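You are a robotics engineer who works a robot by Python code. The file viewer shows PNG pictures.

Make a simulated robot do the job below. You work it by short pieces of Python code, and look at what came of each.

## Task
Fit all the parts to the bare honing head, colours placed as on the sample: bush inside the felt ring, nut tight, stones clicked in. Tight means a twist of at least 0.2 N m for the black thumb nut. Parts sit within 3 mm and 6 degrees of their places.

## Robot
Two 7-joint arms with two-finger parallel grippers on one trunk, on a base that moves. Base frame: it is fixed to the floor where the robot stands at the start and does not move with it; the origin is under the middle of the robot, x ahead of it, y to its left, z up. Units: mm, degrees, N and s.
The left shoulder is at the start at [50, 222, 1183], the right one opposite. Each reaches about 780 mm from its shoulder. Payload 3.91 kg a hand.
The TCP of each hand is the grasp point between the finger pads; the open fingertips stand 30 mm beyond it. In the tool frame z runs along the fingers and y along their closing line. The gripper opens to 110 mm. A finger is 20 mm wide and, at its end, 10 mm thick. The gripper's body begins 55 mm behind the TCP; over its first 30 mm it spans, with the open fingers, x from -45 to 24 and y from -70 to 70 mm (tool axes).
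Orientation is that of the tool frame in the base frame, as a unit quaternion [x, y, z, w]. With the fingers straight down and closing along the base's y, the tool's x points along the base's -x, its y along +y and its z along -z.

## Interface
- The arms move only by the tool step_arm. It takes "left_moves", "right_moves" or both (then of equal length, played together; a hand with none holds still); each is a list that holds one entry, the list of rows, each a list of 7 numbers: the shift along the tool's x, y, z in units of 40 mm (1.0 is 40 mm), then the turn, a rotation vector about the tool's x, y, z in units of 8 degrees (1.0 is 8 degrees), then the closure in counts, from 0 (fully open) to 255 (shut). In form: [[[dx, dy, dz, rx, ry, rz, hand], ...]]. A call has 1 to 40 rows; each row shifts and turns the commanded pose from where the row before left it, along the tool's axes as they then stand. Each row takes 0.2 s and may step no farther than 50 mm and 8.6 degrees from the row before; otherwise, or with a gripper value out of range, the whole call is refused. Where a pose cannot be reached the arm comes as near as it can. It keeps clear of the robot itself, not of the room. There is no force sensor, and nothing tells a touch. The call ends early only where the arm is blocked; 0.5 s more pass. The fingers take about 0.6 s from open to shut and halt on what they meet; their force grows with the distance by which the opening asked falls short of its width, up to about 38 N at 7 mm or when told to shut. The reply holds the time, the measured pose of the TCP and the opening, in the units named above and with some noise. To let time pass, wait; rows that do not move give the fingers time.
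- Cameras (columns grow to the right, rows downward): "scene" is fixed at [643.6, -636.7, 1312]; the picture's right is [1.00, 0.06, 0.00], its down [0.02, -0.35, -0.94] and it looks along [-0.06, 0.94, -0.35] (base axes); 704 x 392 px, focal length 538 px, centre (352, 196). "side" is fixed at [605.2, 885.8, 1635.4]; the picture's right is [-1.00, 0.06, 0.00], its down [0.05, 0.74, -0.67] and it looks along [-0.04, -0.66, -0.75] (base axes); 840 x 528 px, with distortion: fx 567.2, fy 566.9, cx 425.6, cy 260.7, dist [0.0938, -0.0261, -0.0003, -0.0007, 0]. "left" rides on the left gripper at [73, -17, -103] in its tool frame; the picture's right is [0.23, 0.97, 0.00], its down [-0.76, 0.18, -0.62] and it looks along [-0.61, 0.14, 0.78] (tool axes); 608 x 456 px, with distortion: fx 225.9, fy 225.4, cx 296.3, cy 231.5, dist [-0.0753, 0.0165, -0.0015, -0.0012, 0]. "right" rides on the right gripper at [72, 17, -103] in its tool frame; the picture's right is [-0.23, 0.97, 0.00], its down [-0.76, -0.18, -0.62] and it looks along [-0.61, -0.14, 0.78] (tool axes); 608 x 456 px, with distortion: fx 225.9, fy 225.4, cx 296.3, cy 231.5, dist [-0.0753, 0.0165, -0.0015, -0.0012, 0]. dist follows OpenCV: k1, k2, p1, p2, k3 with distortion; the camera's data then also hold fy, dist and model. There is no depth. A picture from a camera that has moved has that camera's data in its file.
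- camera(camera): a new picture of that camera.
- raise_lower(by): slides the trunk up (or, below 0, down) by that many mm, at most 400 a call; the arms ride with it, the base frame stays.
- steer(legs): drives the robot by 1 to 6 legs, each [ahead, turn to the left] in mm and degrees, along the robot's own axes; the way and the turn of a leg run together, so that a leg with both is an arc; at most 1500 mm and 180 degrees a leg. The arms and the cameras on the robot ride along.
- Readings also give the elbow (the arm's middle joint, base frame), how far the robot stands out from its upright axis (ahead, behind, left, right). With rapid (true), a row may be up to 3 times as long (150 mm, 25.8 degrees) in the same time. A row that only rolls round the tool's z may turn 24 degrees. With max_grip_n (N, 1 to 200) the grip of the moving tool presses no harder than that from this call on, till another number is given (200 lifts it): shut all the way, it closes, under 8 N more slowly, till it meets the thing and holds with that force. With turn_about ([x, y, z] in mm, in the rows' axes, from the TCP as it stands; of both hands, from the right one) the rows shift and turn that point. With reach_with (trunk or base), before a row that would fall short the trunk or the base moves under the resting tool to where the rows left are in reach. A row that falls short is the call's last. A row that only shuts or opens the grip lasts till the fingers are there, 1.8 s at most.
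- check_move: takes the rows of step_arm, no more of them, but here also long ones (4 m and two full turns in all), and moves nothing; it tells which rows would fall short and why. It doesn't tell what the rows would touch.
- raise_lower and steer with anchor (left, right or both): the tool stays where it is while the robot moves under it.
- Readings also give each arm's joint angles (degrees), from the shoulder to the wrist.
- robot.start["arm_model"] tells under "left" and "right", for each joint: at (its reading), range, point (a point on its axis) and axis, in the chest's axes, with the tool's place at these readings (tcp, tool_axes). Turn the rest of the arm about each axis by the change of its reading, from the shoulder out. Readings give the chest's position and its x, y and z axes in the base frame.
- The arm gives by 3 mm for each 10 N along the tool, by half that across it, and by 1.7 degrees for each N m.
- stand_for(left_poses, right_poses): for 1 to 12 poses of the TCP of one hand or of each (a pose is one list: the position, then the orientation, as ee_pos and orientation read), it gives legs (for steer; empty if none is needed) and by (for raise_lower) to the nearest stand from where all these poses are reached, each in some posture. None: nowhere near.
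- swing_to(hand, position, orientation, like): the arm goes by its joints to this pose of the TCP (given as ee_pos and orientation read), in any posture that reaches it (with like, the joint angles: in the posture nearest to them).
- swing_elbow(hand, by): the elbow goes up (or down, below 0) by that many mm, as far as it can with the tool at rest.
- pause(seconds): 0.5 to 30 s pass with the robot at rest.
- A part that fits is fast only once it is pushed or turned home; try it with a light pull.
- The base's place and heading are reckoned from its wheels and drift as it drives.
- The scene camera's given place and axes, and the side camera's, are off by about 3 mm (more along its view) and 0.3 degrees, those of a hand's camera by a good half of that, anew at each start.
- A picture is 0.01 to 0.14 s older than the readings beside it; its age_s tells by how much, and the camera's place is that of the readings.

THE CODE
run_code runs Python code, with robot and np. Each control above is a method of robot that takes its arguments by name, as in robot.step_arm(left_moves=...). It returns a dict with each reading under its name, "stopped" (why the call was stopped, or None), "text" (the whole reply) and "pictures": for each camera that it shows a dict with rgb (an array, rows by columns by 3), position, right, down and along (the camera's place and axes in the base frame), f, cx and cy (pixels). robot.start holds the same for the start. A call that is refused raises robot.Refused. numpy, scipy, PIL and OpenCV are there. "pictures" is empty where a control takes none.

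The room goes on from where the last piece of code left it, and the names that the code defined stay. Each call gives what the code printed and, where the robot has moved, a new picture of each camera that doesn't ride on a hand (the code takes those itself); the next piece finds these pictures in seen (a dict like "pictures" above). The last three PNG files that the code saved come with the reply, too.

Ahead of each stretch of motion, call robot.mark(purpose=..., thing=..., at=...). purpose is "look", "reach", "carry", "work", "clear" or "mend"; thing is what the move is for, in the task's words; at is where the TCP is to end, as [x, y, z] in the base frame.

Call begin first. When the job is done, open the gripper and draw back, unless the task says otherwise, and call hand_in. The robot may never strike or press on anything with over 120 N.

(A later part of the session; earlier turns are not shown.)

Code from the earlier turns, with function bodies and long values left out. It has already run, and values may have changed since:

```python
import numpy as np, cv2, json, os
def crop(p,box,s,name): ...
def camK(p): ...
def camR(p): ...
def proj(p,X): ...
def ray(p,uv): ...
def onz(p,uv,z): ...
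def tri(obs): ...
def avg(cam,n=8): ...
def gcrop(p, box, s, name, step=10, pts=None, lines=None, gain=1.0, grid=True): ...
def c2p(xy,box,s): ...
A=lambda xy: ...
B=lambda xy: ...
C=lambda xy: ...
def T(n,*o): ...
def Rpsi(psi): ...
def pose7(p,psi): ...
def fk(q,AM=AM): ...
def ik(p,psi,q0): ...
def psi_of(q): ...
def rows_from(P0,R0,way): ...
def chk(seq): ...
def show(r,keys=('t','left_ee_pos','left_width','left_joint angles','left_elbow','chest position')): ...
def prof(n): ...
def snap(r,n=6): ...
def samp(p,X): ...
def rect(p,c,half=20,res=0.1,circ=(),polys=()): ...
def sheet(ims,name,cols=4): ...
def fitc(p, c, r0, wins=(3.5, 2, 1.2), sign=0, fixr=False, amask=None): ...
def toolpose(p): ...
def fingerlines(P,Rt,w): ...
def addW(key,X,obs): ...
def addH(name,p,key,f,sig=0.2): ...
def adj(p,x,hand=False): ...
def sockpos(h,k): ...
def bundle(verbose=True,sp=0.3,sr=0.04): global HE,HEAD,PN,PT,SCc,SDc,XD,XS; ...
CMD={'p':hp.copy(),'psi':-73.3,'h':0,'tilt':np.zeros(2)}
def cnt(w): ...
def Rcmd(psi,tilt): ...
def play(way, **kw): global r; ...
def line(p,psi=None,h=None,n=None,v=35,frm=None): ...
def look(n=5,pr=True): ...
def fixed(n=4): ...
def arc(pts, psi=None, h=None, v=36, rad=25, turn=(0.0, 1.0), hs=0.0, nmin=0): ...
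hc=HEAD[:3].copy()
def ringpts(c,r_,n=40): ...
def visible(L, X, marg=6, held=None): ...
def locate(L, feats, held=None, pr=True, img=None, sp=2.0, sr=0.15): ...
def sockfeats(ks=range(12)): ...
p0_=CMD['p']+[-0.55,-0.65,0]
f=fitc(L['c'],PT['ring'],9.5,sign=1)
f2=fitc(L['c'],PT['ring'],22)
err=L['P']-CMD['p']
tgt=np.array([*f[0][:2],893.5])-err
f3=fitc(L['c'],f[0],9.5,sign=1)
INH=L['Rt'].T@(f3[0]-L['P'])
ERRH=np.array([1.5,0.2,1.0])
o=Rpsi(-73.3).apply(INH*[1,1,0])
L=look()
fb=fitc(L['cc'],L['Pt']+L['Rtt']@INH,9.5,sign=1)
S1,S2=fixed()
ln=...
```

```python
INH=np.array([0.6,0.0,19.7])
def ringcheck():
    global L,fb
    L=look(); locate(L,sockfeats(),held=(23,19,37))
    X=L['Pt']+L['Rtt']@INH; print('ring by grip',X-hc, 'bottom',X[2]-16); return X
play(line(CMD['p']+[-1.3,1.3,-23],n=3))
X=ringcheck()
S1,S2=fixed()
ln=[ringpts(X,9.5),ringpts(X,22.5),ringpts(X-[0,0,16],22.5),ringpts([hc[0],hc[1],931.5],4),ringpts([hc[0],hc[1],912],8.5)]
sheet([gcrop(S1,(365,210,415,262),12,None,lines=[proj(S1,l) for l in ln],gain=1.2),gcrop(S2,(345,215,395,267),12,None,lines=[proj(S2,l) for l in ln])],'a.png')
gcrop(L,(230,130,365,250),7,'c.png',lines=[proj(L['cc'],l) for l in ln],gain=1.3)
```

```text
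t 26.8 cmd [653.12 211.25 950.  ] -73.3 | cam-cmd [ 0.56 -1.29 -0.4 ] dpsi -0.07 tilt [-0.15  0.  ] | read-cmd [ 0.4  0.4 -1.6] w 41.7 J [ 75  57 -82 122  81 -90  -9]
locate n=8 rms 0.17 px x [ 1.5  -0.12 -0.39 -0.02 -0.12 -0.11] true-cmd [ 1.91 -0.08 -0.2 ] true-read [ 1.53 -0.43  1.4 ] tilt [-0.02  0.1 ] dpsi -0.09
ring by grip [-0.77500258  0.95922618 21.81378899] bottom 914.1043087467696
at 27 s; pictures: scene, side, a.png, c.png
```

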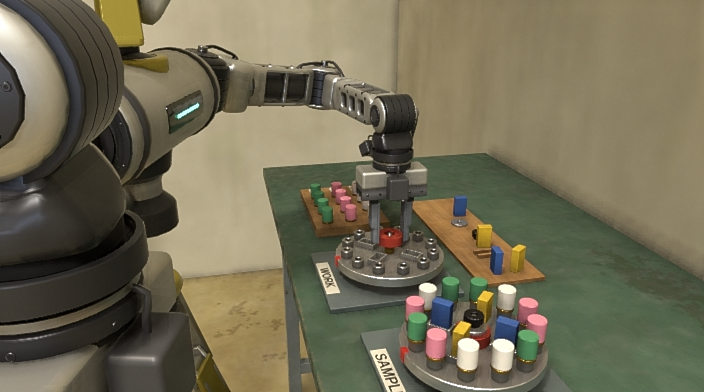

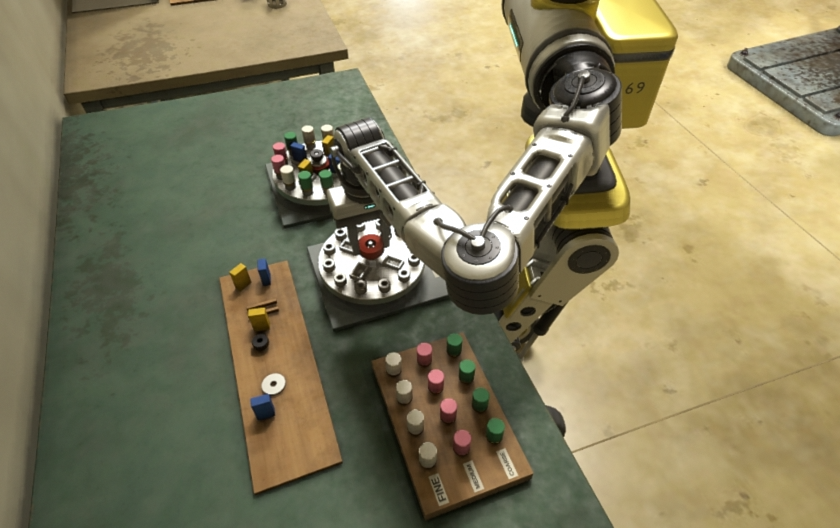

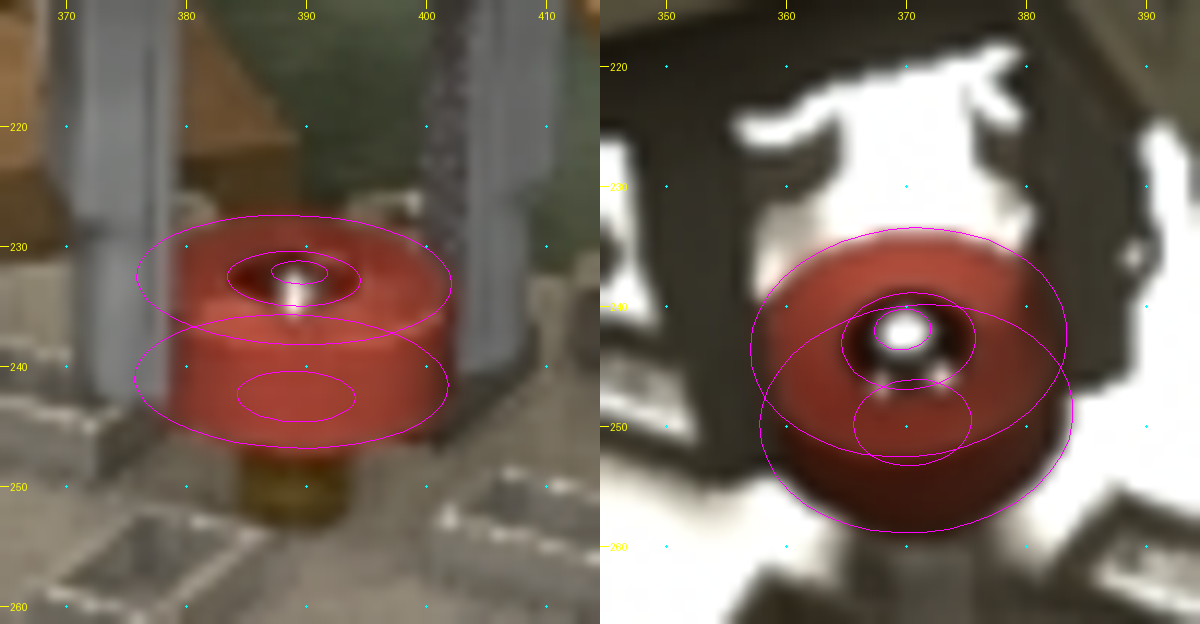

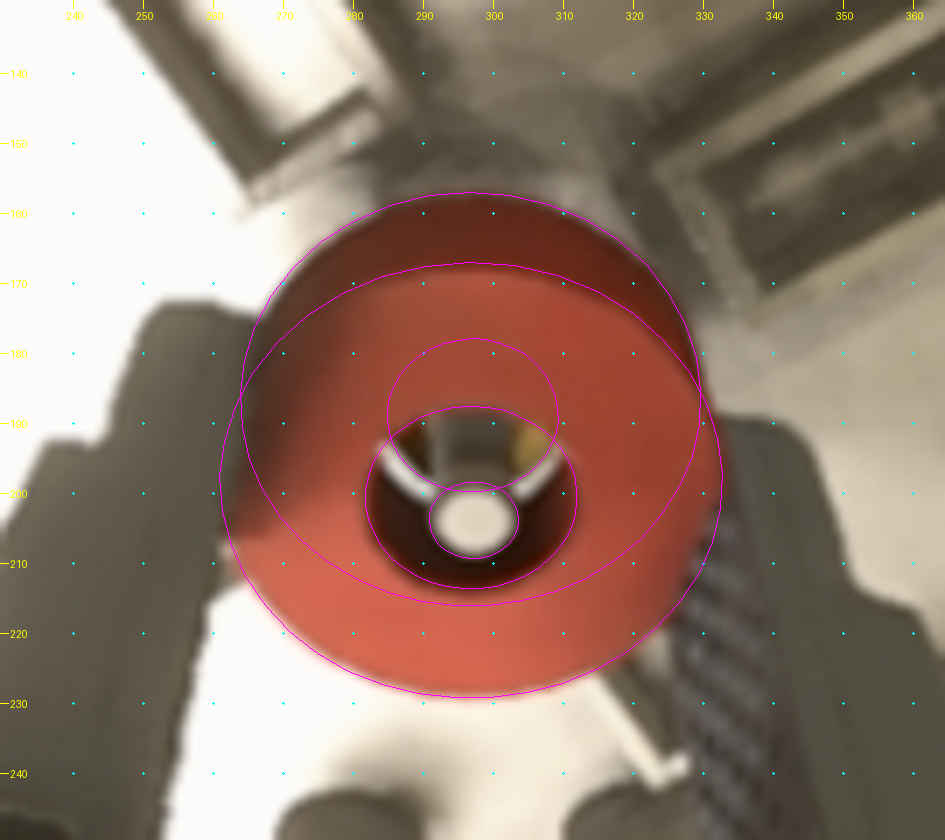

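```python
p0_=CMD['p']+[0.7,-0.85,0]
play([(p0_+[0,0,-d],-73.3,255) for d in (1,5,11,16,19.3)])
X=ringcheck()
ln=[ringpts(X,9.5),ringpts(X,22.5),ringpts(X-[0,0,16],22.5),ringpts([hc[0],hc[1],931.5],4),ringpts([hc[0],hc[1],912],8.5)]
gcrop(L,(230,130,365,250),7,'c.png',lines=[proj(L['cc'],l) for l in ln],gain=1.3)
```

```text
t 28.1 cmd [653.82 210.4  930.7 ] -73.3 | cam-cmd [-0.68 -1.25 -0.31] dpsi -0.05 tilt [-0.19 -0.01] | read-cmd [ 0.2  0.1 -0.6] w 41.7 J [ 73  57 -83 121  78 -88 -10]
locate n=8 rms 0.21 px x [ 2.14  0.21 -0.34  0.17 -0.25 -0.19] true-cmd [ 1.8  -0.12  0.3 ] true-read [ 1.62 -0.22  0.9 ] tilt [ 0.16 -0.  ] dpsi -0.04
ring by grip [-0.12670629  0.03678294  3.00579764] bottom 895.296317396862
at 28 s; pictures: scene, side, c.png
```

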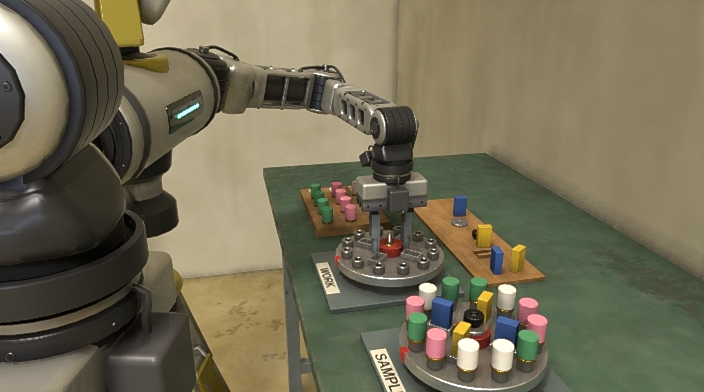

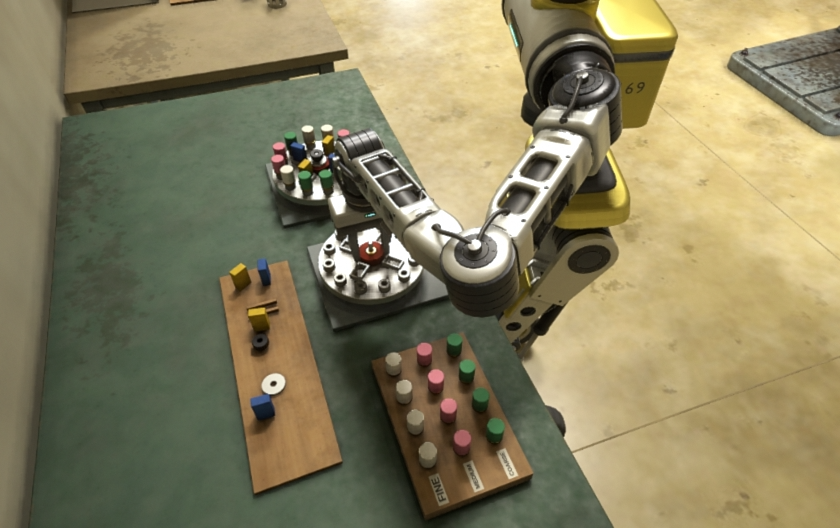

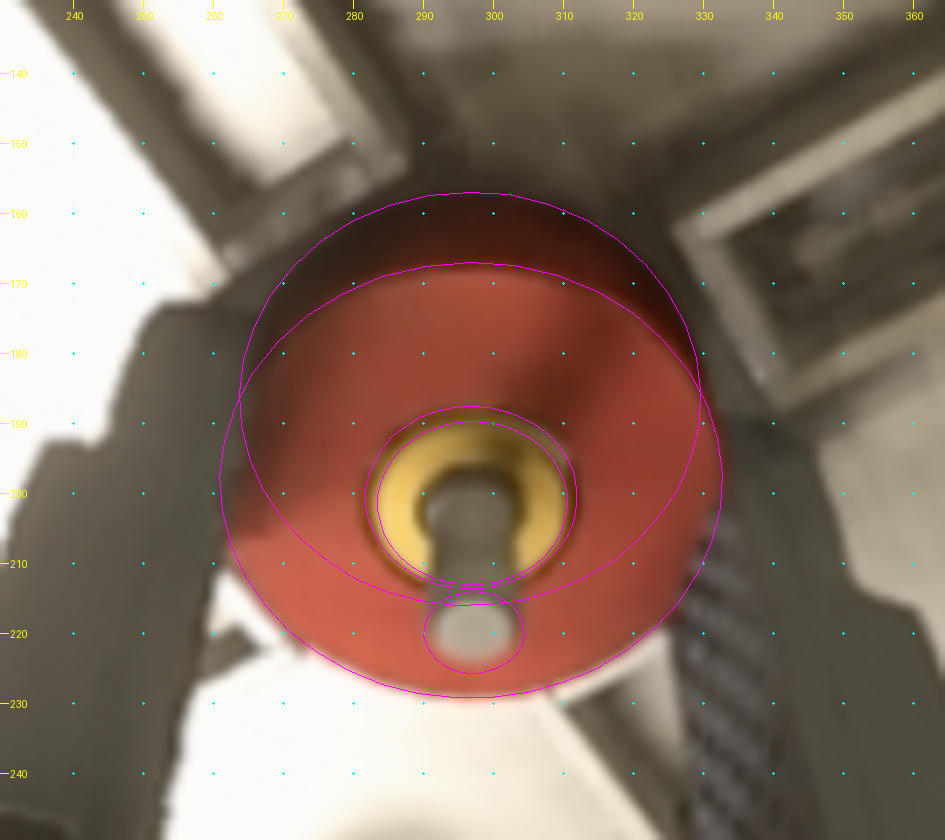

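```python
LRING=L
robot.mark(purpose='clear',thing='felt ring',at=(CMD['p']+[0,0,45]).tolist())
play([(CMD['p'],-73.3,cnt(52))])
robot.mark(purpose='reach',thing='washer',at=[*PT['wash'][:2],887.5])
ERRT=np.array([1.2,-0.5,0.3])
play(arc([CMD['p']+[0,0,58],[*PT['wash'][:2],970],np.array([*PT['wash'][:2],908])-ERRT],h=cnt(48),hs=0.3,rad=20))
L=look()
f=fitc(L['c'],PT['wash'],4.8,sign=1); f2=fitc(L['c'],PT['wash'],17.3,sign=-1); g=fitc(L['c'],PT['nut'],4.2,sign=1); print(f,f2,g,PT['wash'],PT['nut'])
S1,S2=fixed()
FL=fingerlines(L['P'],L['Rt'],L['w'])
gcrop(L,(150,50,450,300),3.5,'a.png',step=50,pts=proj(L['c'],[f[0],PT['wash'],PT['nut']]))
ln=FL+[ringpts(PT['wash'],17.3),ringpts(PT['wash']-[0,0,4],17.3)]
sheet([gcrop(S1,(430,190,490,235),14,None,lines=[proj(S1,l) for l in ln],gain=1.2),gcrop(S1,(430,190,490,235),14,None,gain=1.2)],'b.png',1)
```

```text
t 31.4 cmd [803.88 432.5  907.7 ] -73.3 | cam-cmd [ 0.68  0.31 -0.75] dpsi -0.20 tilt [-0.08 -0.09] | read-cmd [ 1.9  0.6 -0.4] w 48.0 J [ 73  54 -79  63  83 -83 -66]
(array([803.68420412, 432.54039147, 861.24005287]), np.float64(4.88437933861155), 0.09704389061566795, 60) (array([803.63345987, 432.68238365, 861.24005287]), np.float64(17.357260019839284), 0.11379596804345624, 60) None [805.07584678 431.99975059 861.24005287] [832.40551862 360.35213509 874.33529575]
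at 31 s; pictures: scene, side, a.png, b.png
```

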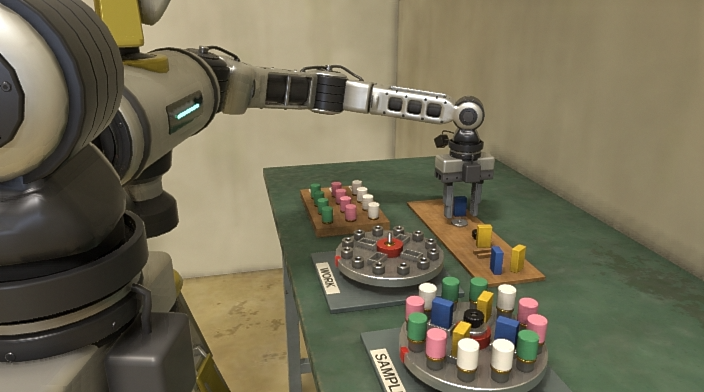

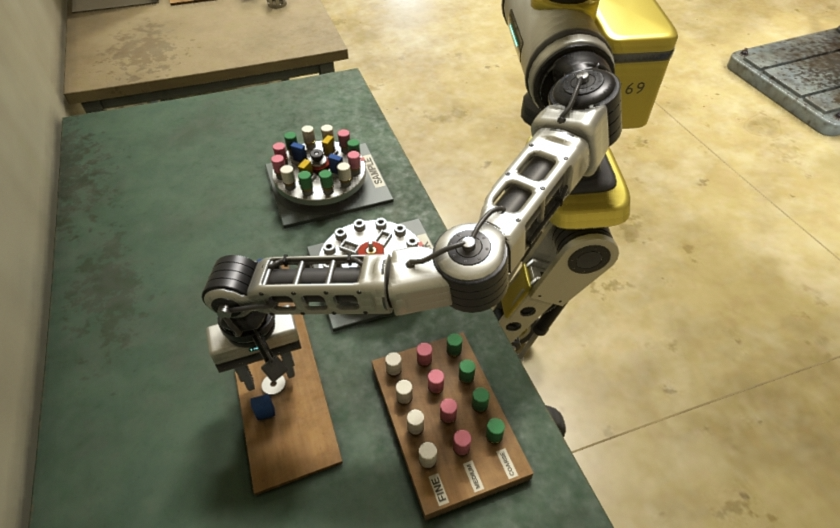

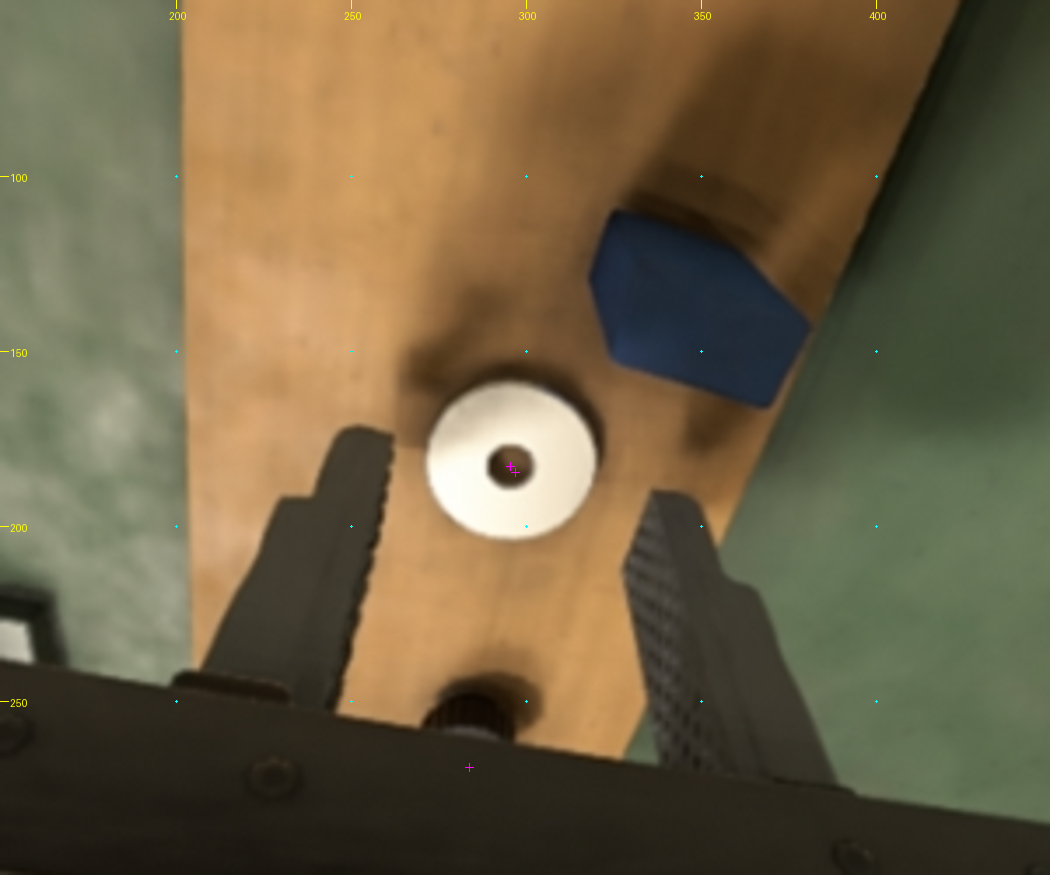

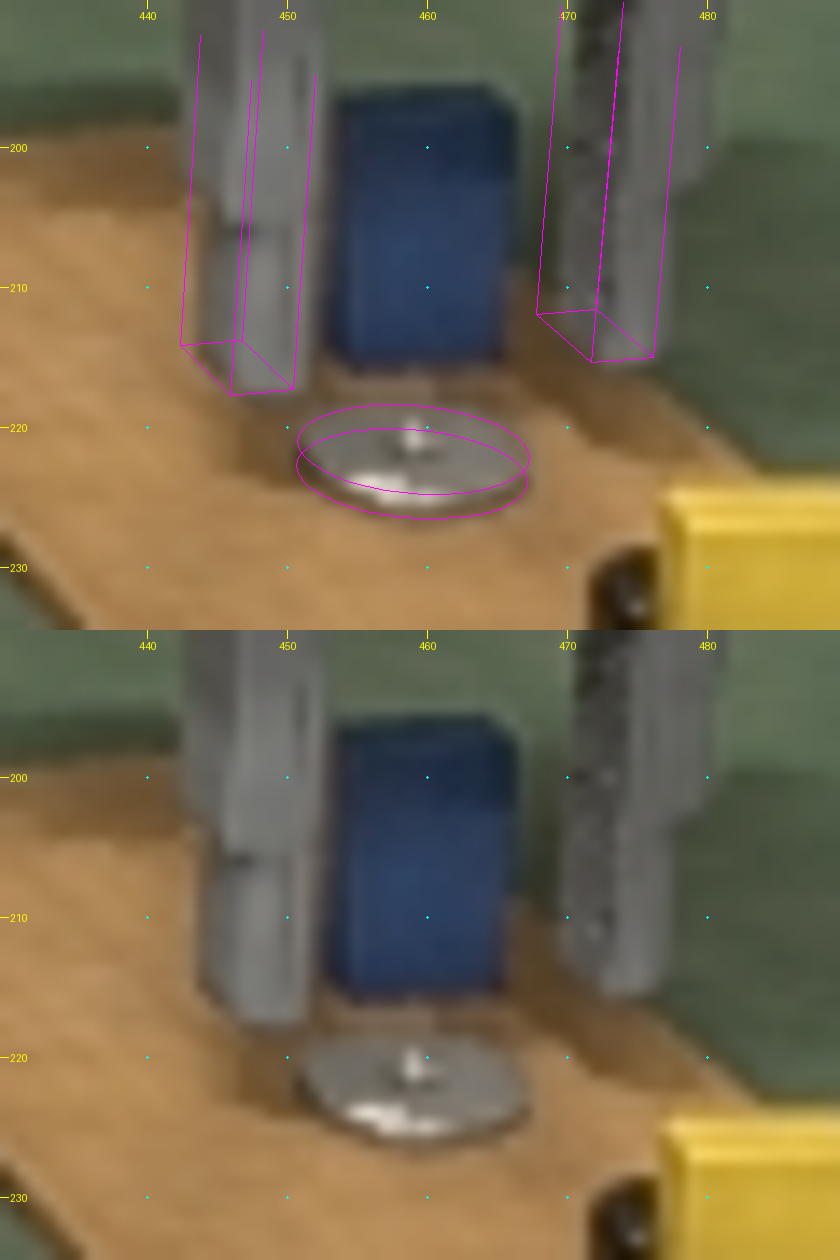

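```python
d=f[0]-L['P']; tgt=CMD['p']+[d[0],d[1],-19.0]
play(line(tgt,n=3,h=cnt(43)))
play([(tgt,CMD['psi'],255)],max_grip_n=20)
L=look()
f3=fitc(L['c'],L['P']+L['Rt']@[0,0,26.5],4.8,sign=1); INH=L['Rt'].T@(f3[0]-L['P']); print(f3,INH)
gcrop(L,(230,130,365,250),7,'c.png',gain=1.3,lines=[proj(L['c'],ringpts(f3[0],17.3))])
S1,S2=fixed()
FL=fingerlines(L['P'],L['Rt'],L['w'])
ln=FL+[ringpts(PT['wash'],17.3),ringpts(PT['wash']-[0,0,4],17.3)]
sheet([gcrop(S1,(430,195,490,235),14,None,lines=[proj(S1,l) for l in ln],gain=1.2),gcrop(S1,(430,195,490,235),14,None,gain=1.2)],'b.png',1)
```

```text
t 33.3 cmd [803.   432.23 888.7 ] -73.3 | cam-cmd [ 1.08 -0.37  0.42] dpsi -0.22 tilt [-0.06 -0.06] | read-cmd [-0.8 -0.8  0.1] w 32.9 J [ 71  54 -79  62  82 -81 -66]
(array([803.79344743, 432.26939511, 862.62397103]), np.float64(4.794011235949764), 0.09075102535462137, 60) [ 0.48914008 -0.12425896 26.49985039]
at 33 s; pictures: scene, side, c.png, b.png
```

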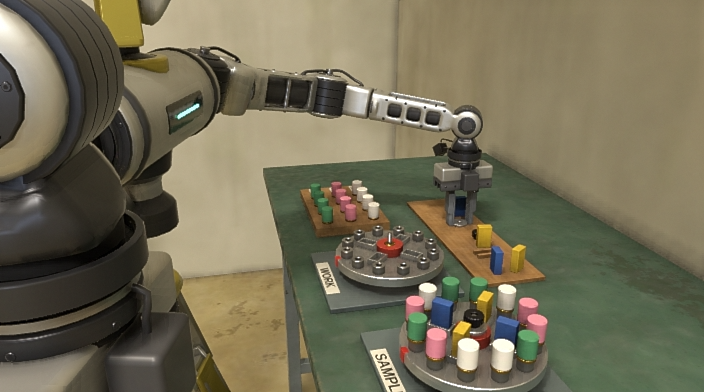

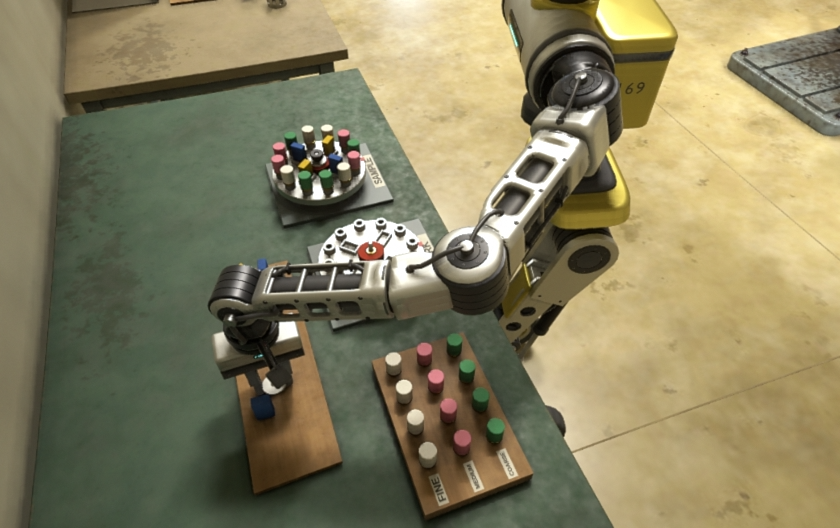

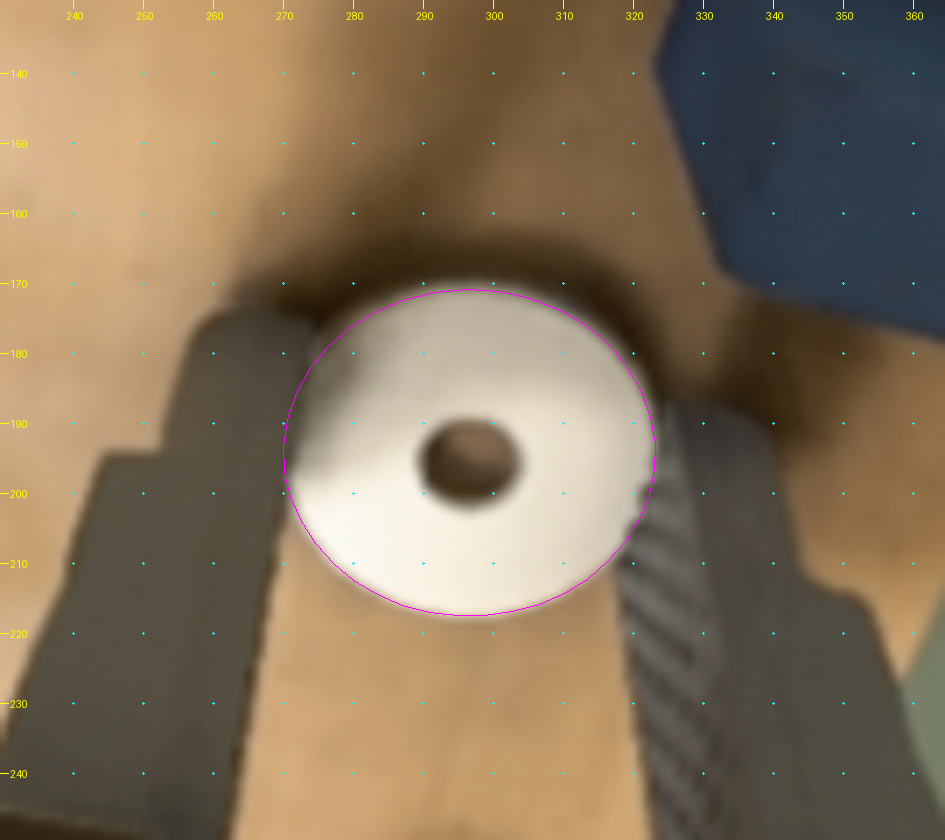

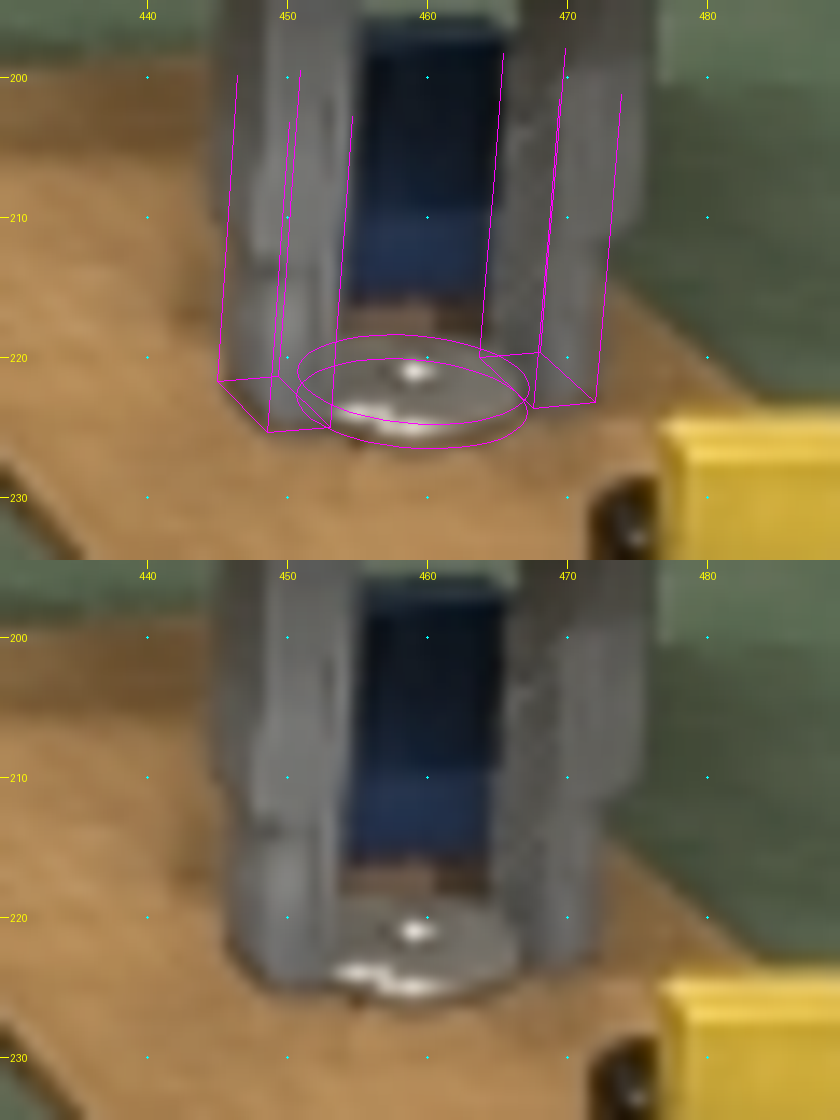

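```python
robot.mark(purpose='carry',thing='washer',at=[HEAD[0],HEAD[1],943])
ERRH=np.array([1.85,-0.1,0.6]); INH=np.array([0.2,0,27.0])
o=Rpsi(-73.3).apply(INH*[1,1,0]); tg_=np.array([hc[0],hc[1],966])-o-ERRH
play(arc([CMD['p']+[0,0,85],tg_+[0,0,12],tg_],rad=30))
def heldcheck(r0,sg,rout,zb,name='a.png'):
    global L,fb,S1,S2
    L=look(); locate(L,sockfeats(),held=(rout,INH[2],zb))
    X=L['Pt']+L['Rtt']@INH
    fb=fitc(L['cc'],X,r0,sign=sg,wins=(2,1.2)); print('by grip',(X-hc).round(2),'fit',(fb[0]-hc).round(2),np.round(fb[1:],2),'in hand',(L['Rtt'].T@(fb[0]-L['Pt'])).round(2))
    S1,S2=fixed(); X=fb[0]
    ln=[ringpts(X,r0),ringpts(X,rout),ringpts(X-[0,0,zb-INH[2]],rout),ringpts([hc[0],hc[1],931],3.7)]
    sheet([gcrop(S1,(365,205,415,255),10,None,lines=[proj(S1,l) for l in ln],gain=1.2),gcrop(S2,(345,215,395,265),10,None,lines=[proj(S2,l) for l in ln]),gcrop(L,(255,155,338,238),6,None,lines=[proj(L['cc'],l) for l in ln],gain=1.2),
           gcrop(S1,(365,205,415,255),10,None,gain=1.2),gcrop(S2,(345,215,395,265),10,None),gcrop(L,(255,155,338,238),6,None,gain=1.2)],name,3)
heldcheck(4.8,0,17.3,31)
```

```text
t 35.8 cmd [653.84 210.73 965.4 ] -73.3 | cam-cmd [-0.12 -2.38  0.21] dpsi -0.27 tilt [-0.01 -0.1 ] | read-cmd [0.5 0.1 0.8] w 32.9 J [ 76  57 -80 122  83 -92  -9]
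locate n=9 rms 0.15 px x [ 1.46 -0.4  -0.7  -0.01 -0.2   0.03] true-cmd [ 1.15 -0.78  0.5 ] true-read [ 0.69 -0.86 -0.3 ] tilt [ 0.11 -0.03] dpsi -0.12
by grip [-0.65 -0.7  30.61] fit [-0.67 -0.73 30.61] [ 4.92  0.08 60.  ] in hand [ 0.17 -0.03 27.  ]
at 36 s; pictures: scene, side, a.png
```

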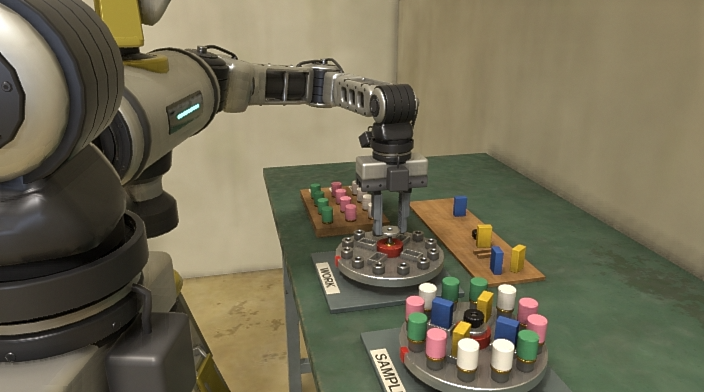

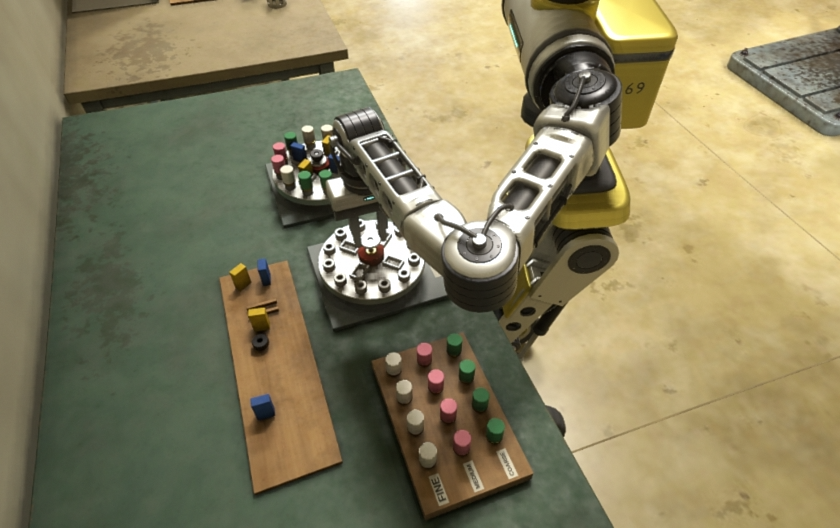

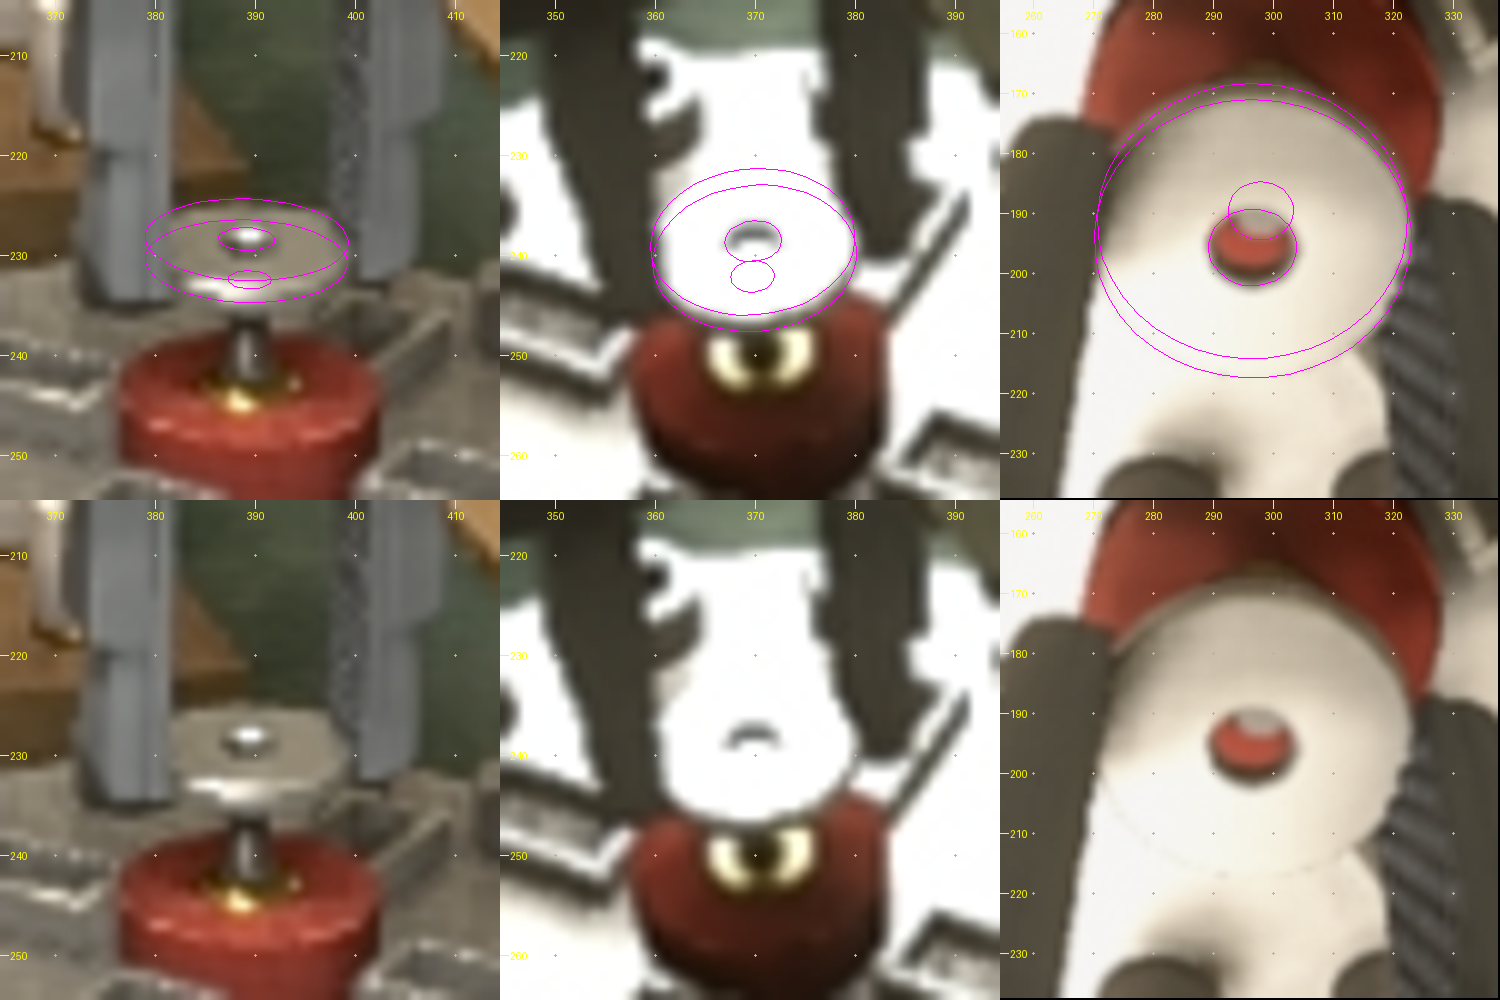

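```python
p0_=CMD['p']+[0.55,0.65,0]
play([(p0_+[0,0,-d],-73.3,255) for d in (1,3,6,11,18,22.7)])
heldcheck(4.8,0,17.3,30)
```

```text
t 37.4 cmd [654.39 211.38 942.7 ] -73.3 | cam-cmd [ 0.83 -1.37  2.54] dpsi -0.19 tilt [-0.06 -0.15] | read-cmd [-0.1  0.   1.2] w 32.9 J [ 74  57 -83 122  80 -90 -10]
locate n=8 rms 0.20 px x [ 0.79 -0.47 -0.42 -0.03 -0.2  -0.08] true-cmd [ 1.57 -0.15  2.52] true-read [ 1.66 -0.18  1.32] tilt [ 0.1  -0.02] dpsi -0.13
by grip [0.32 0.59 9.93] fit [0.41 0.22 9.93] [ 5.06  0.1  60.  ] in hand [-1.8e-01 -1.0e-02  2.7e+01]
at 37 s; pictures: scene, side, a.png
```

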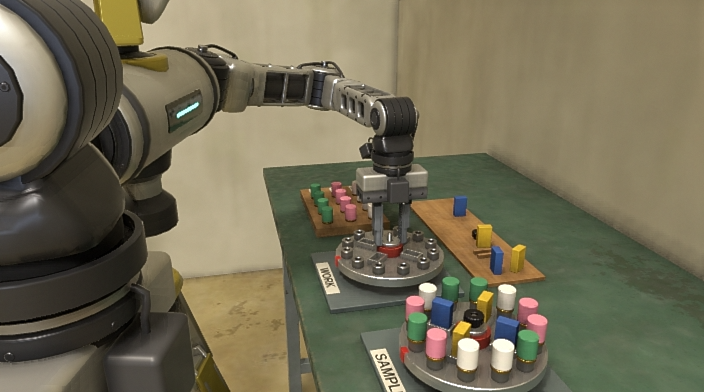

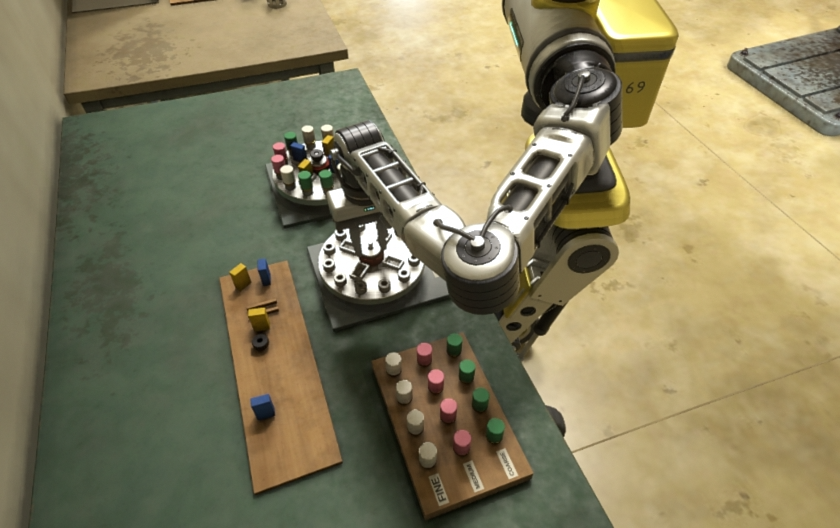

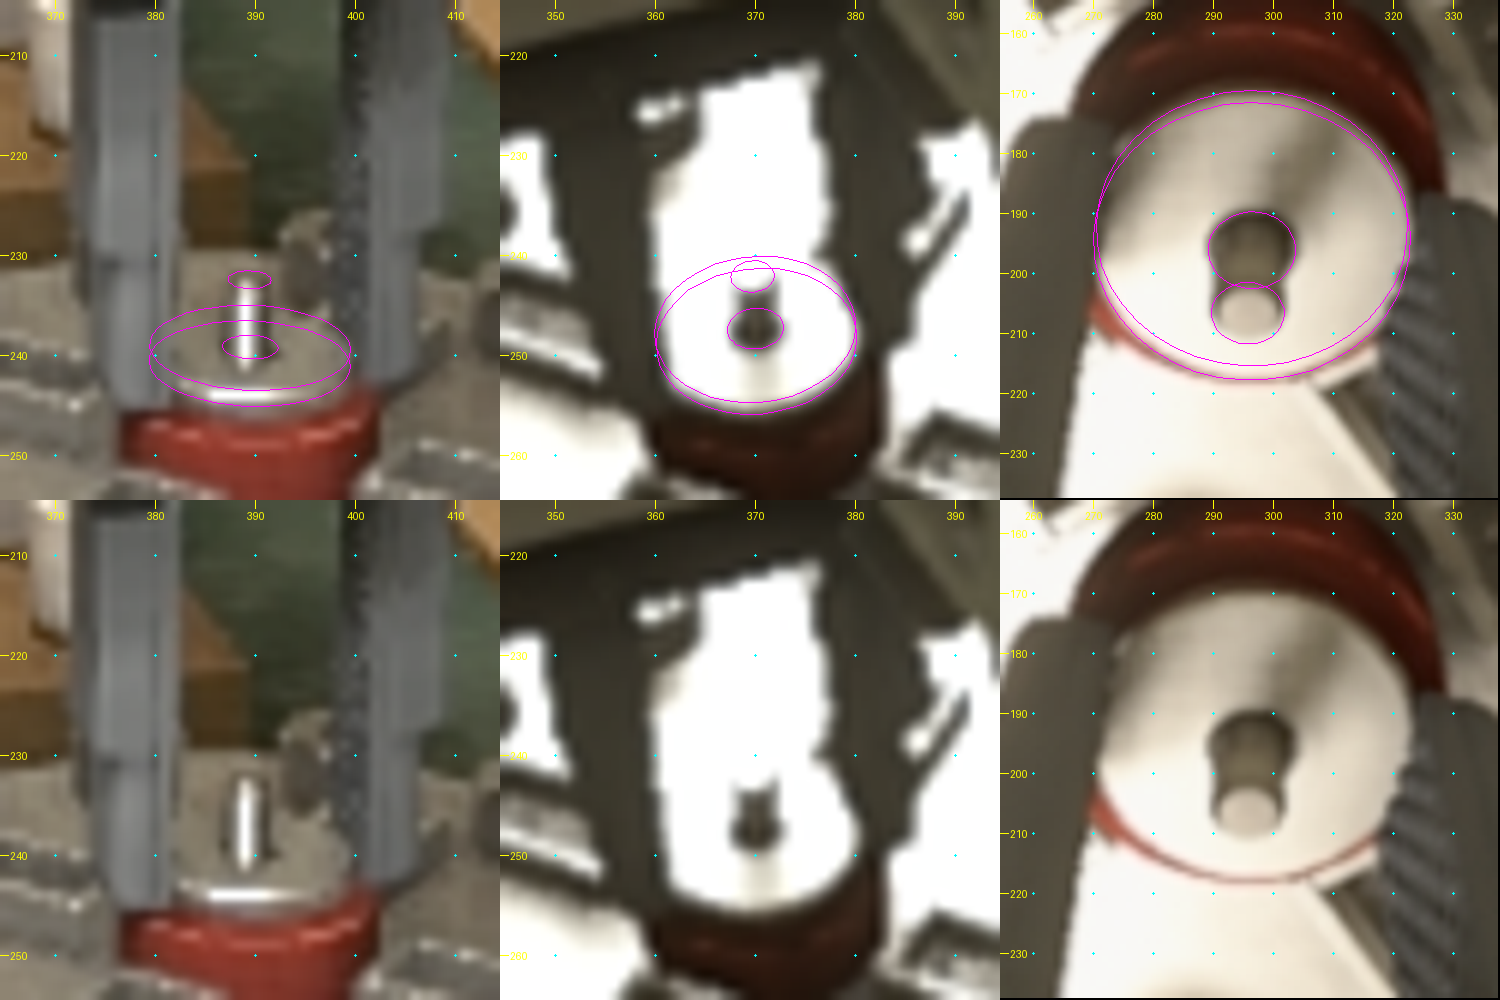

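```python
robot.mark(purpose='clear',thing='washer',at=(CMD['p']+[0,0,30]).tolist())
play([(CMD['p'],-73.3,cnt(44))])
robot.mark(purpose='reach',thing='nut',at=[*PT['nut'][:2],892])
ERRT=np.array([1.8,-0.3,0.0])
play(arc([CMD['p']+[0,0,36],[*PT['nut'][:2],965],np.array([*PT['nut'][:2],916])-ERRT],psi=75,h=cnt(38),hs=0.3,rad=20,turn=(0.05,0.9)))
L=look()
f=fitc(L['c'],PT['nut'],4.2,sign=1); f2=fitc(L['c'],PT['nut'],12); print(f,f2,PT['nut'])
S1,S2=fixed()
FL=fingerlines(L['P'],L['Rt'],L['w'])
gcrop(L,(200,90,400,270),5,'a.png',step=50,pts=proj(L['c'],[f[0],PT['nut']]),gain=1.5)
ln=[ringpts([hc[0],hc[1],915.3],17.3),ringpts([hc[0],hc[1],931],3.7),ringpts([hc[0],hc[1],910.5],22.5)]
sheet([gcrop(S1,(365,220,415,265),14,None,lines=[proj(S1,l) for l in ln],gain=1.2),gcrop(S1,(365,220,415,265),14,None,gain=1.2)],'b.png',2)
```

```text
t 43.6 cmd [830.61 360.65 916.  ] 75.0 | cam-cmd [-0.45 -0.44  1.11] dpsi 0.00 tilt [0.21 0.08] | read-cmd [ 0.6  0.3 -0.1] w 37.5 J [ 75  46 -78  64  80 -86  92]
(array([831.53411697, 359.71095189, 874.33529575]), np.float64(4.212010079249844), 0.10613914713489128, 60) (array([831.69955179, 358.51000818, 874.33529575]), np.float64(13.14746261643886), 0.41277487594589385, 56) [832.40551862 360.35213509 874.33529575]
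at 44 s; pictures: scene, side, a.png, b.png
```

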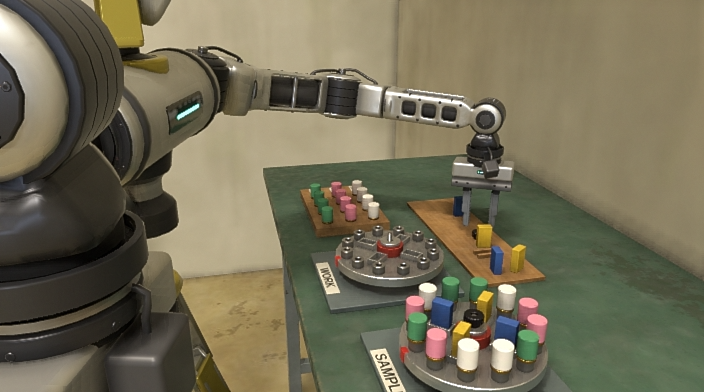

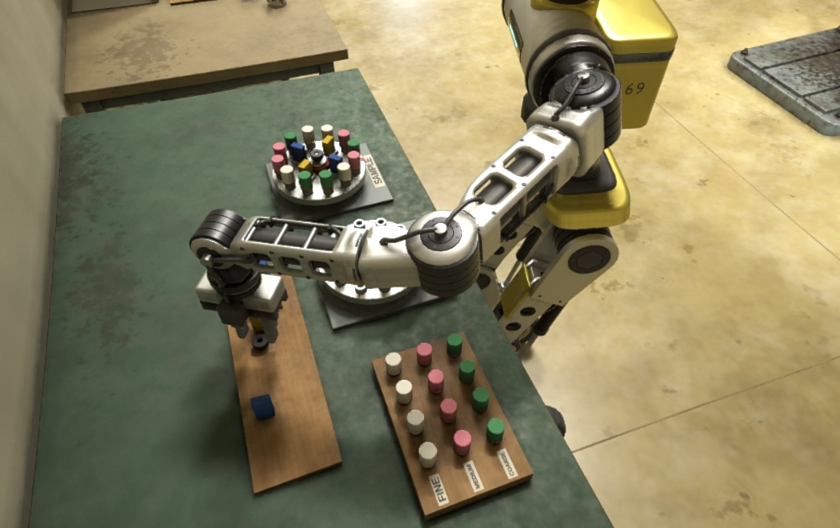

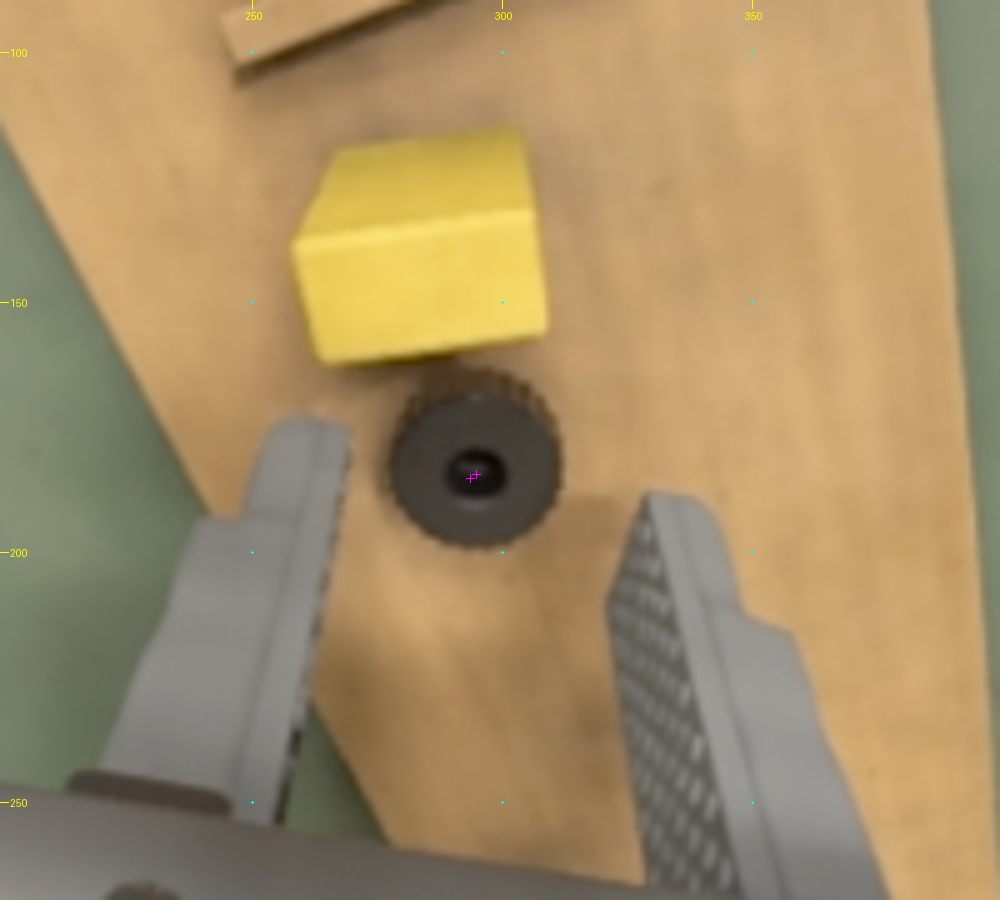

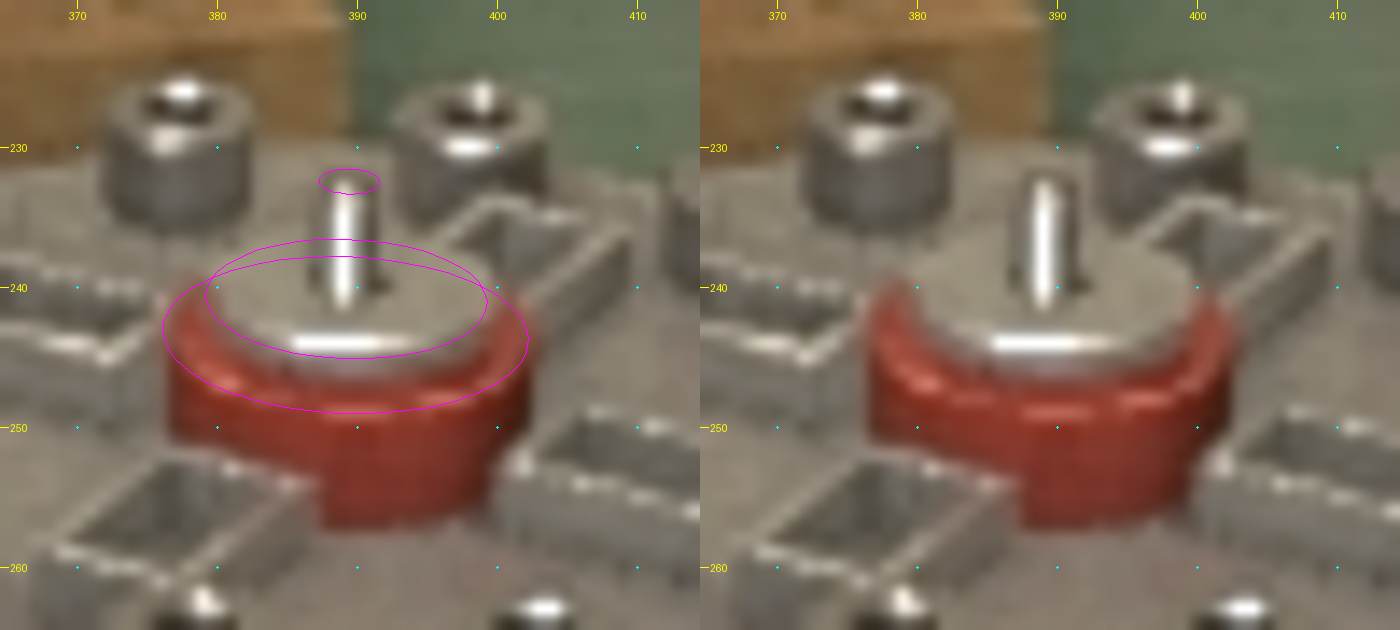

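```python
v=ray(SCc,(474,332))[0]; sc_=tri([(SCc,c2p((671,358),(390,270),8)),(SDc,c2p((566,381),(260,115),10))])[0]; print('sample nut top',sc_)
for c_,uv in ((sc_,(474,332)),(hc,(388.5,244))):
    v=ray(SCc,uv)[0]; dd=np.linalg.norm(c_[:2]-SCc['position'][:2])-17; print('washer edge z',SCc['position'][2]+v[2]*dd/np.linalg.norm(v[:2]))
d=f[0]-L['P']; tgt=CMD['p']+[d[0],d[1],-24.5]
play(line(tgt,n=3,h=cnt(34)))
play([(tgt,CMD['psi'],255)],max_grip_n=20)
L=look()
f3=fitc(L['c'],L['P']+L['Rt']@[0,0,17.5],4.2,sign=1); INH=L['Rt'].T@(f3[0]-L['P']); print(f3,INH)
gcrop(L,(250,150,345,240),8,'c.png',gain=1.7,lines=[proj(L['c'],ringpts(f3[0],12))])
assert 21<L['w']<25.5
robot.mark(purpose='carry',thing='nut',at=[HEAD[0],HEAD[1],965])
ERRH=np.array([1.5,-0.3,1.0])
o=Rpsi(98).apply(INH*[1,1,0]); tg_=np.array([hc[0],hc[1],971])-o-ERRH
play(arc([CMD['p']+[0,0,90],tg_+[0,0,12],tg_],psi=98,rad=25,turn=(0.25,0.9)))
heldcheck(4.2,1,12,34)
```

```text
sample nut top [761.88179833 -38.39654505 932.7940049 ]
washer edge z 918.0352244521873
washer edge z 917.2359800001143
t 45.3 cmd [831.99 360.15 891.5 ] 75.0 | cam-cmd [-0.41 -1.17  0.31] dpsi 0.03 tilt [ 0.3 -0. ] | read-cmd [-0.7  0.9  0.1] w 24.0 J [ 72  45 -78  62  80 -83  91]
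(array([831.59354266, 358.48184525, 874.31230982]), np.float64(4.087248972713262), 0.1657976639437467, 60) [ 0.49807666 -0.05888327 17.49962815]
t 47.5 cmd [654.  211.6 970. ] 98.0 | cam-cmd [-0.1   0.44  0.37] dpsi 0.15 tilt [0.01 0.06] | read-cmd [-0.3 -0.2  0.7] w 23.3 J [ 75  57 -77 123  83 -94 162]
locate n=10 rms 0.15 px x [-1.3  -1.18 -2.41 -0.02 -0.01  0.12] true-cmd [ 2.   -1.37  1.5 ] true-read [ 2.3  -1.17  0.8 ] tilt [0.08 0.07] dpsi 0.25
by grip [ 0.52 -1.05 45.71] fit [ 0.15 -0.99 45.71] [ 4.    0.27 60.  ] in hand [ 0.39  0.3  17.5 ]
at 48 s; pictures: scene, side, c.png, a.png
```

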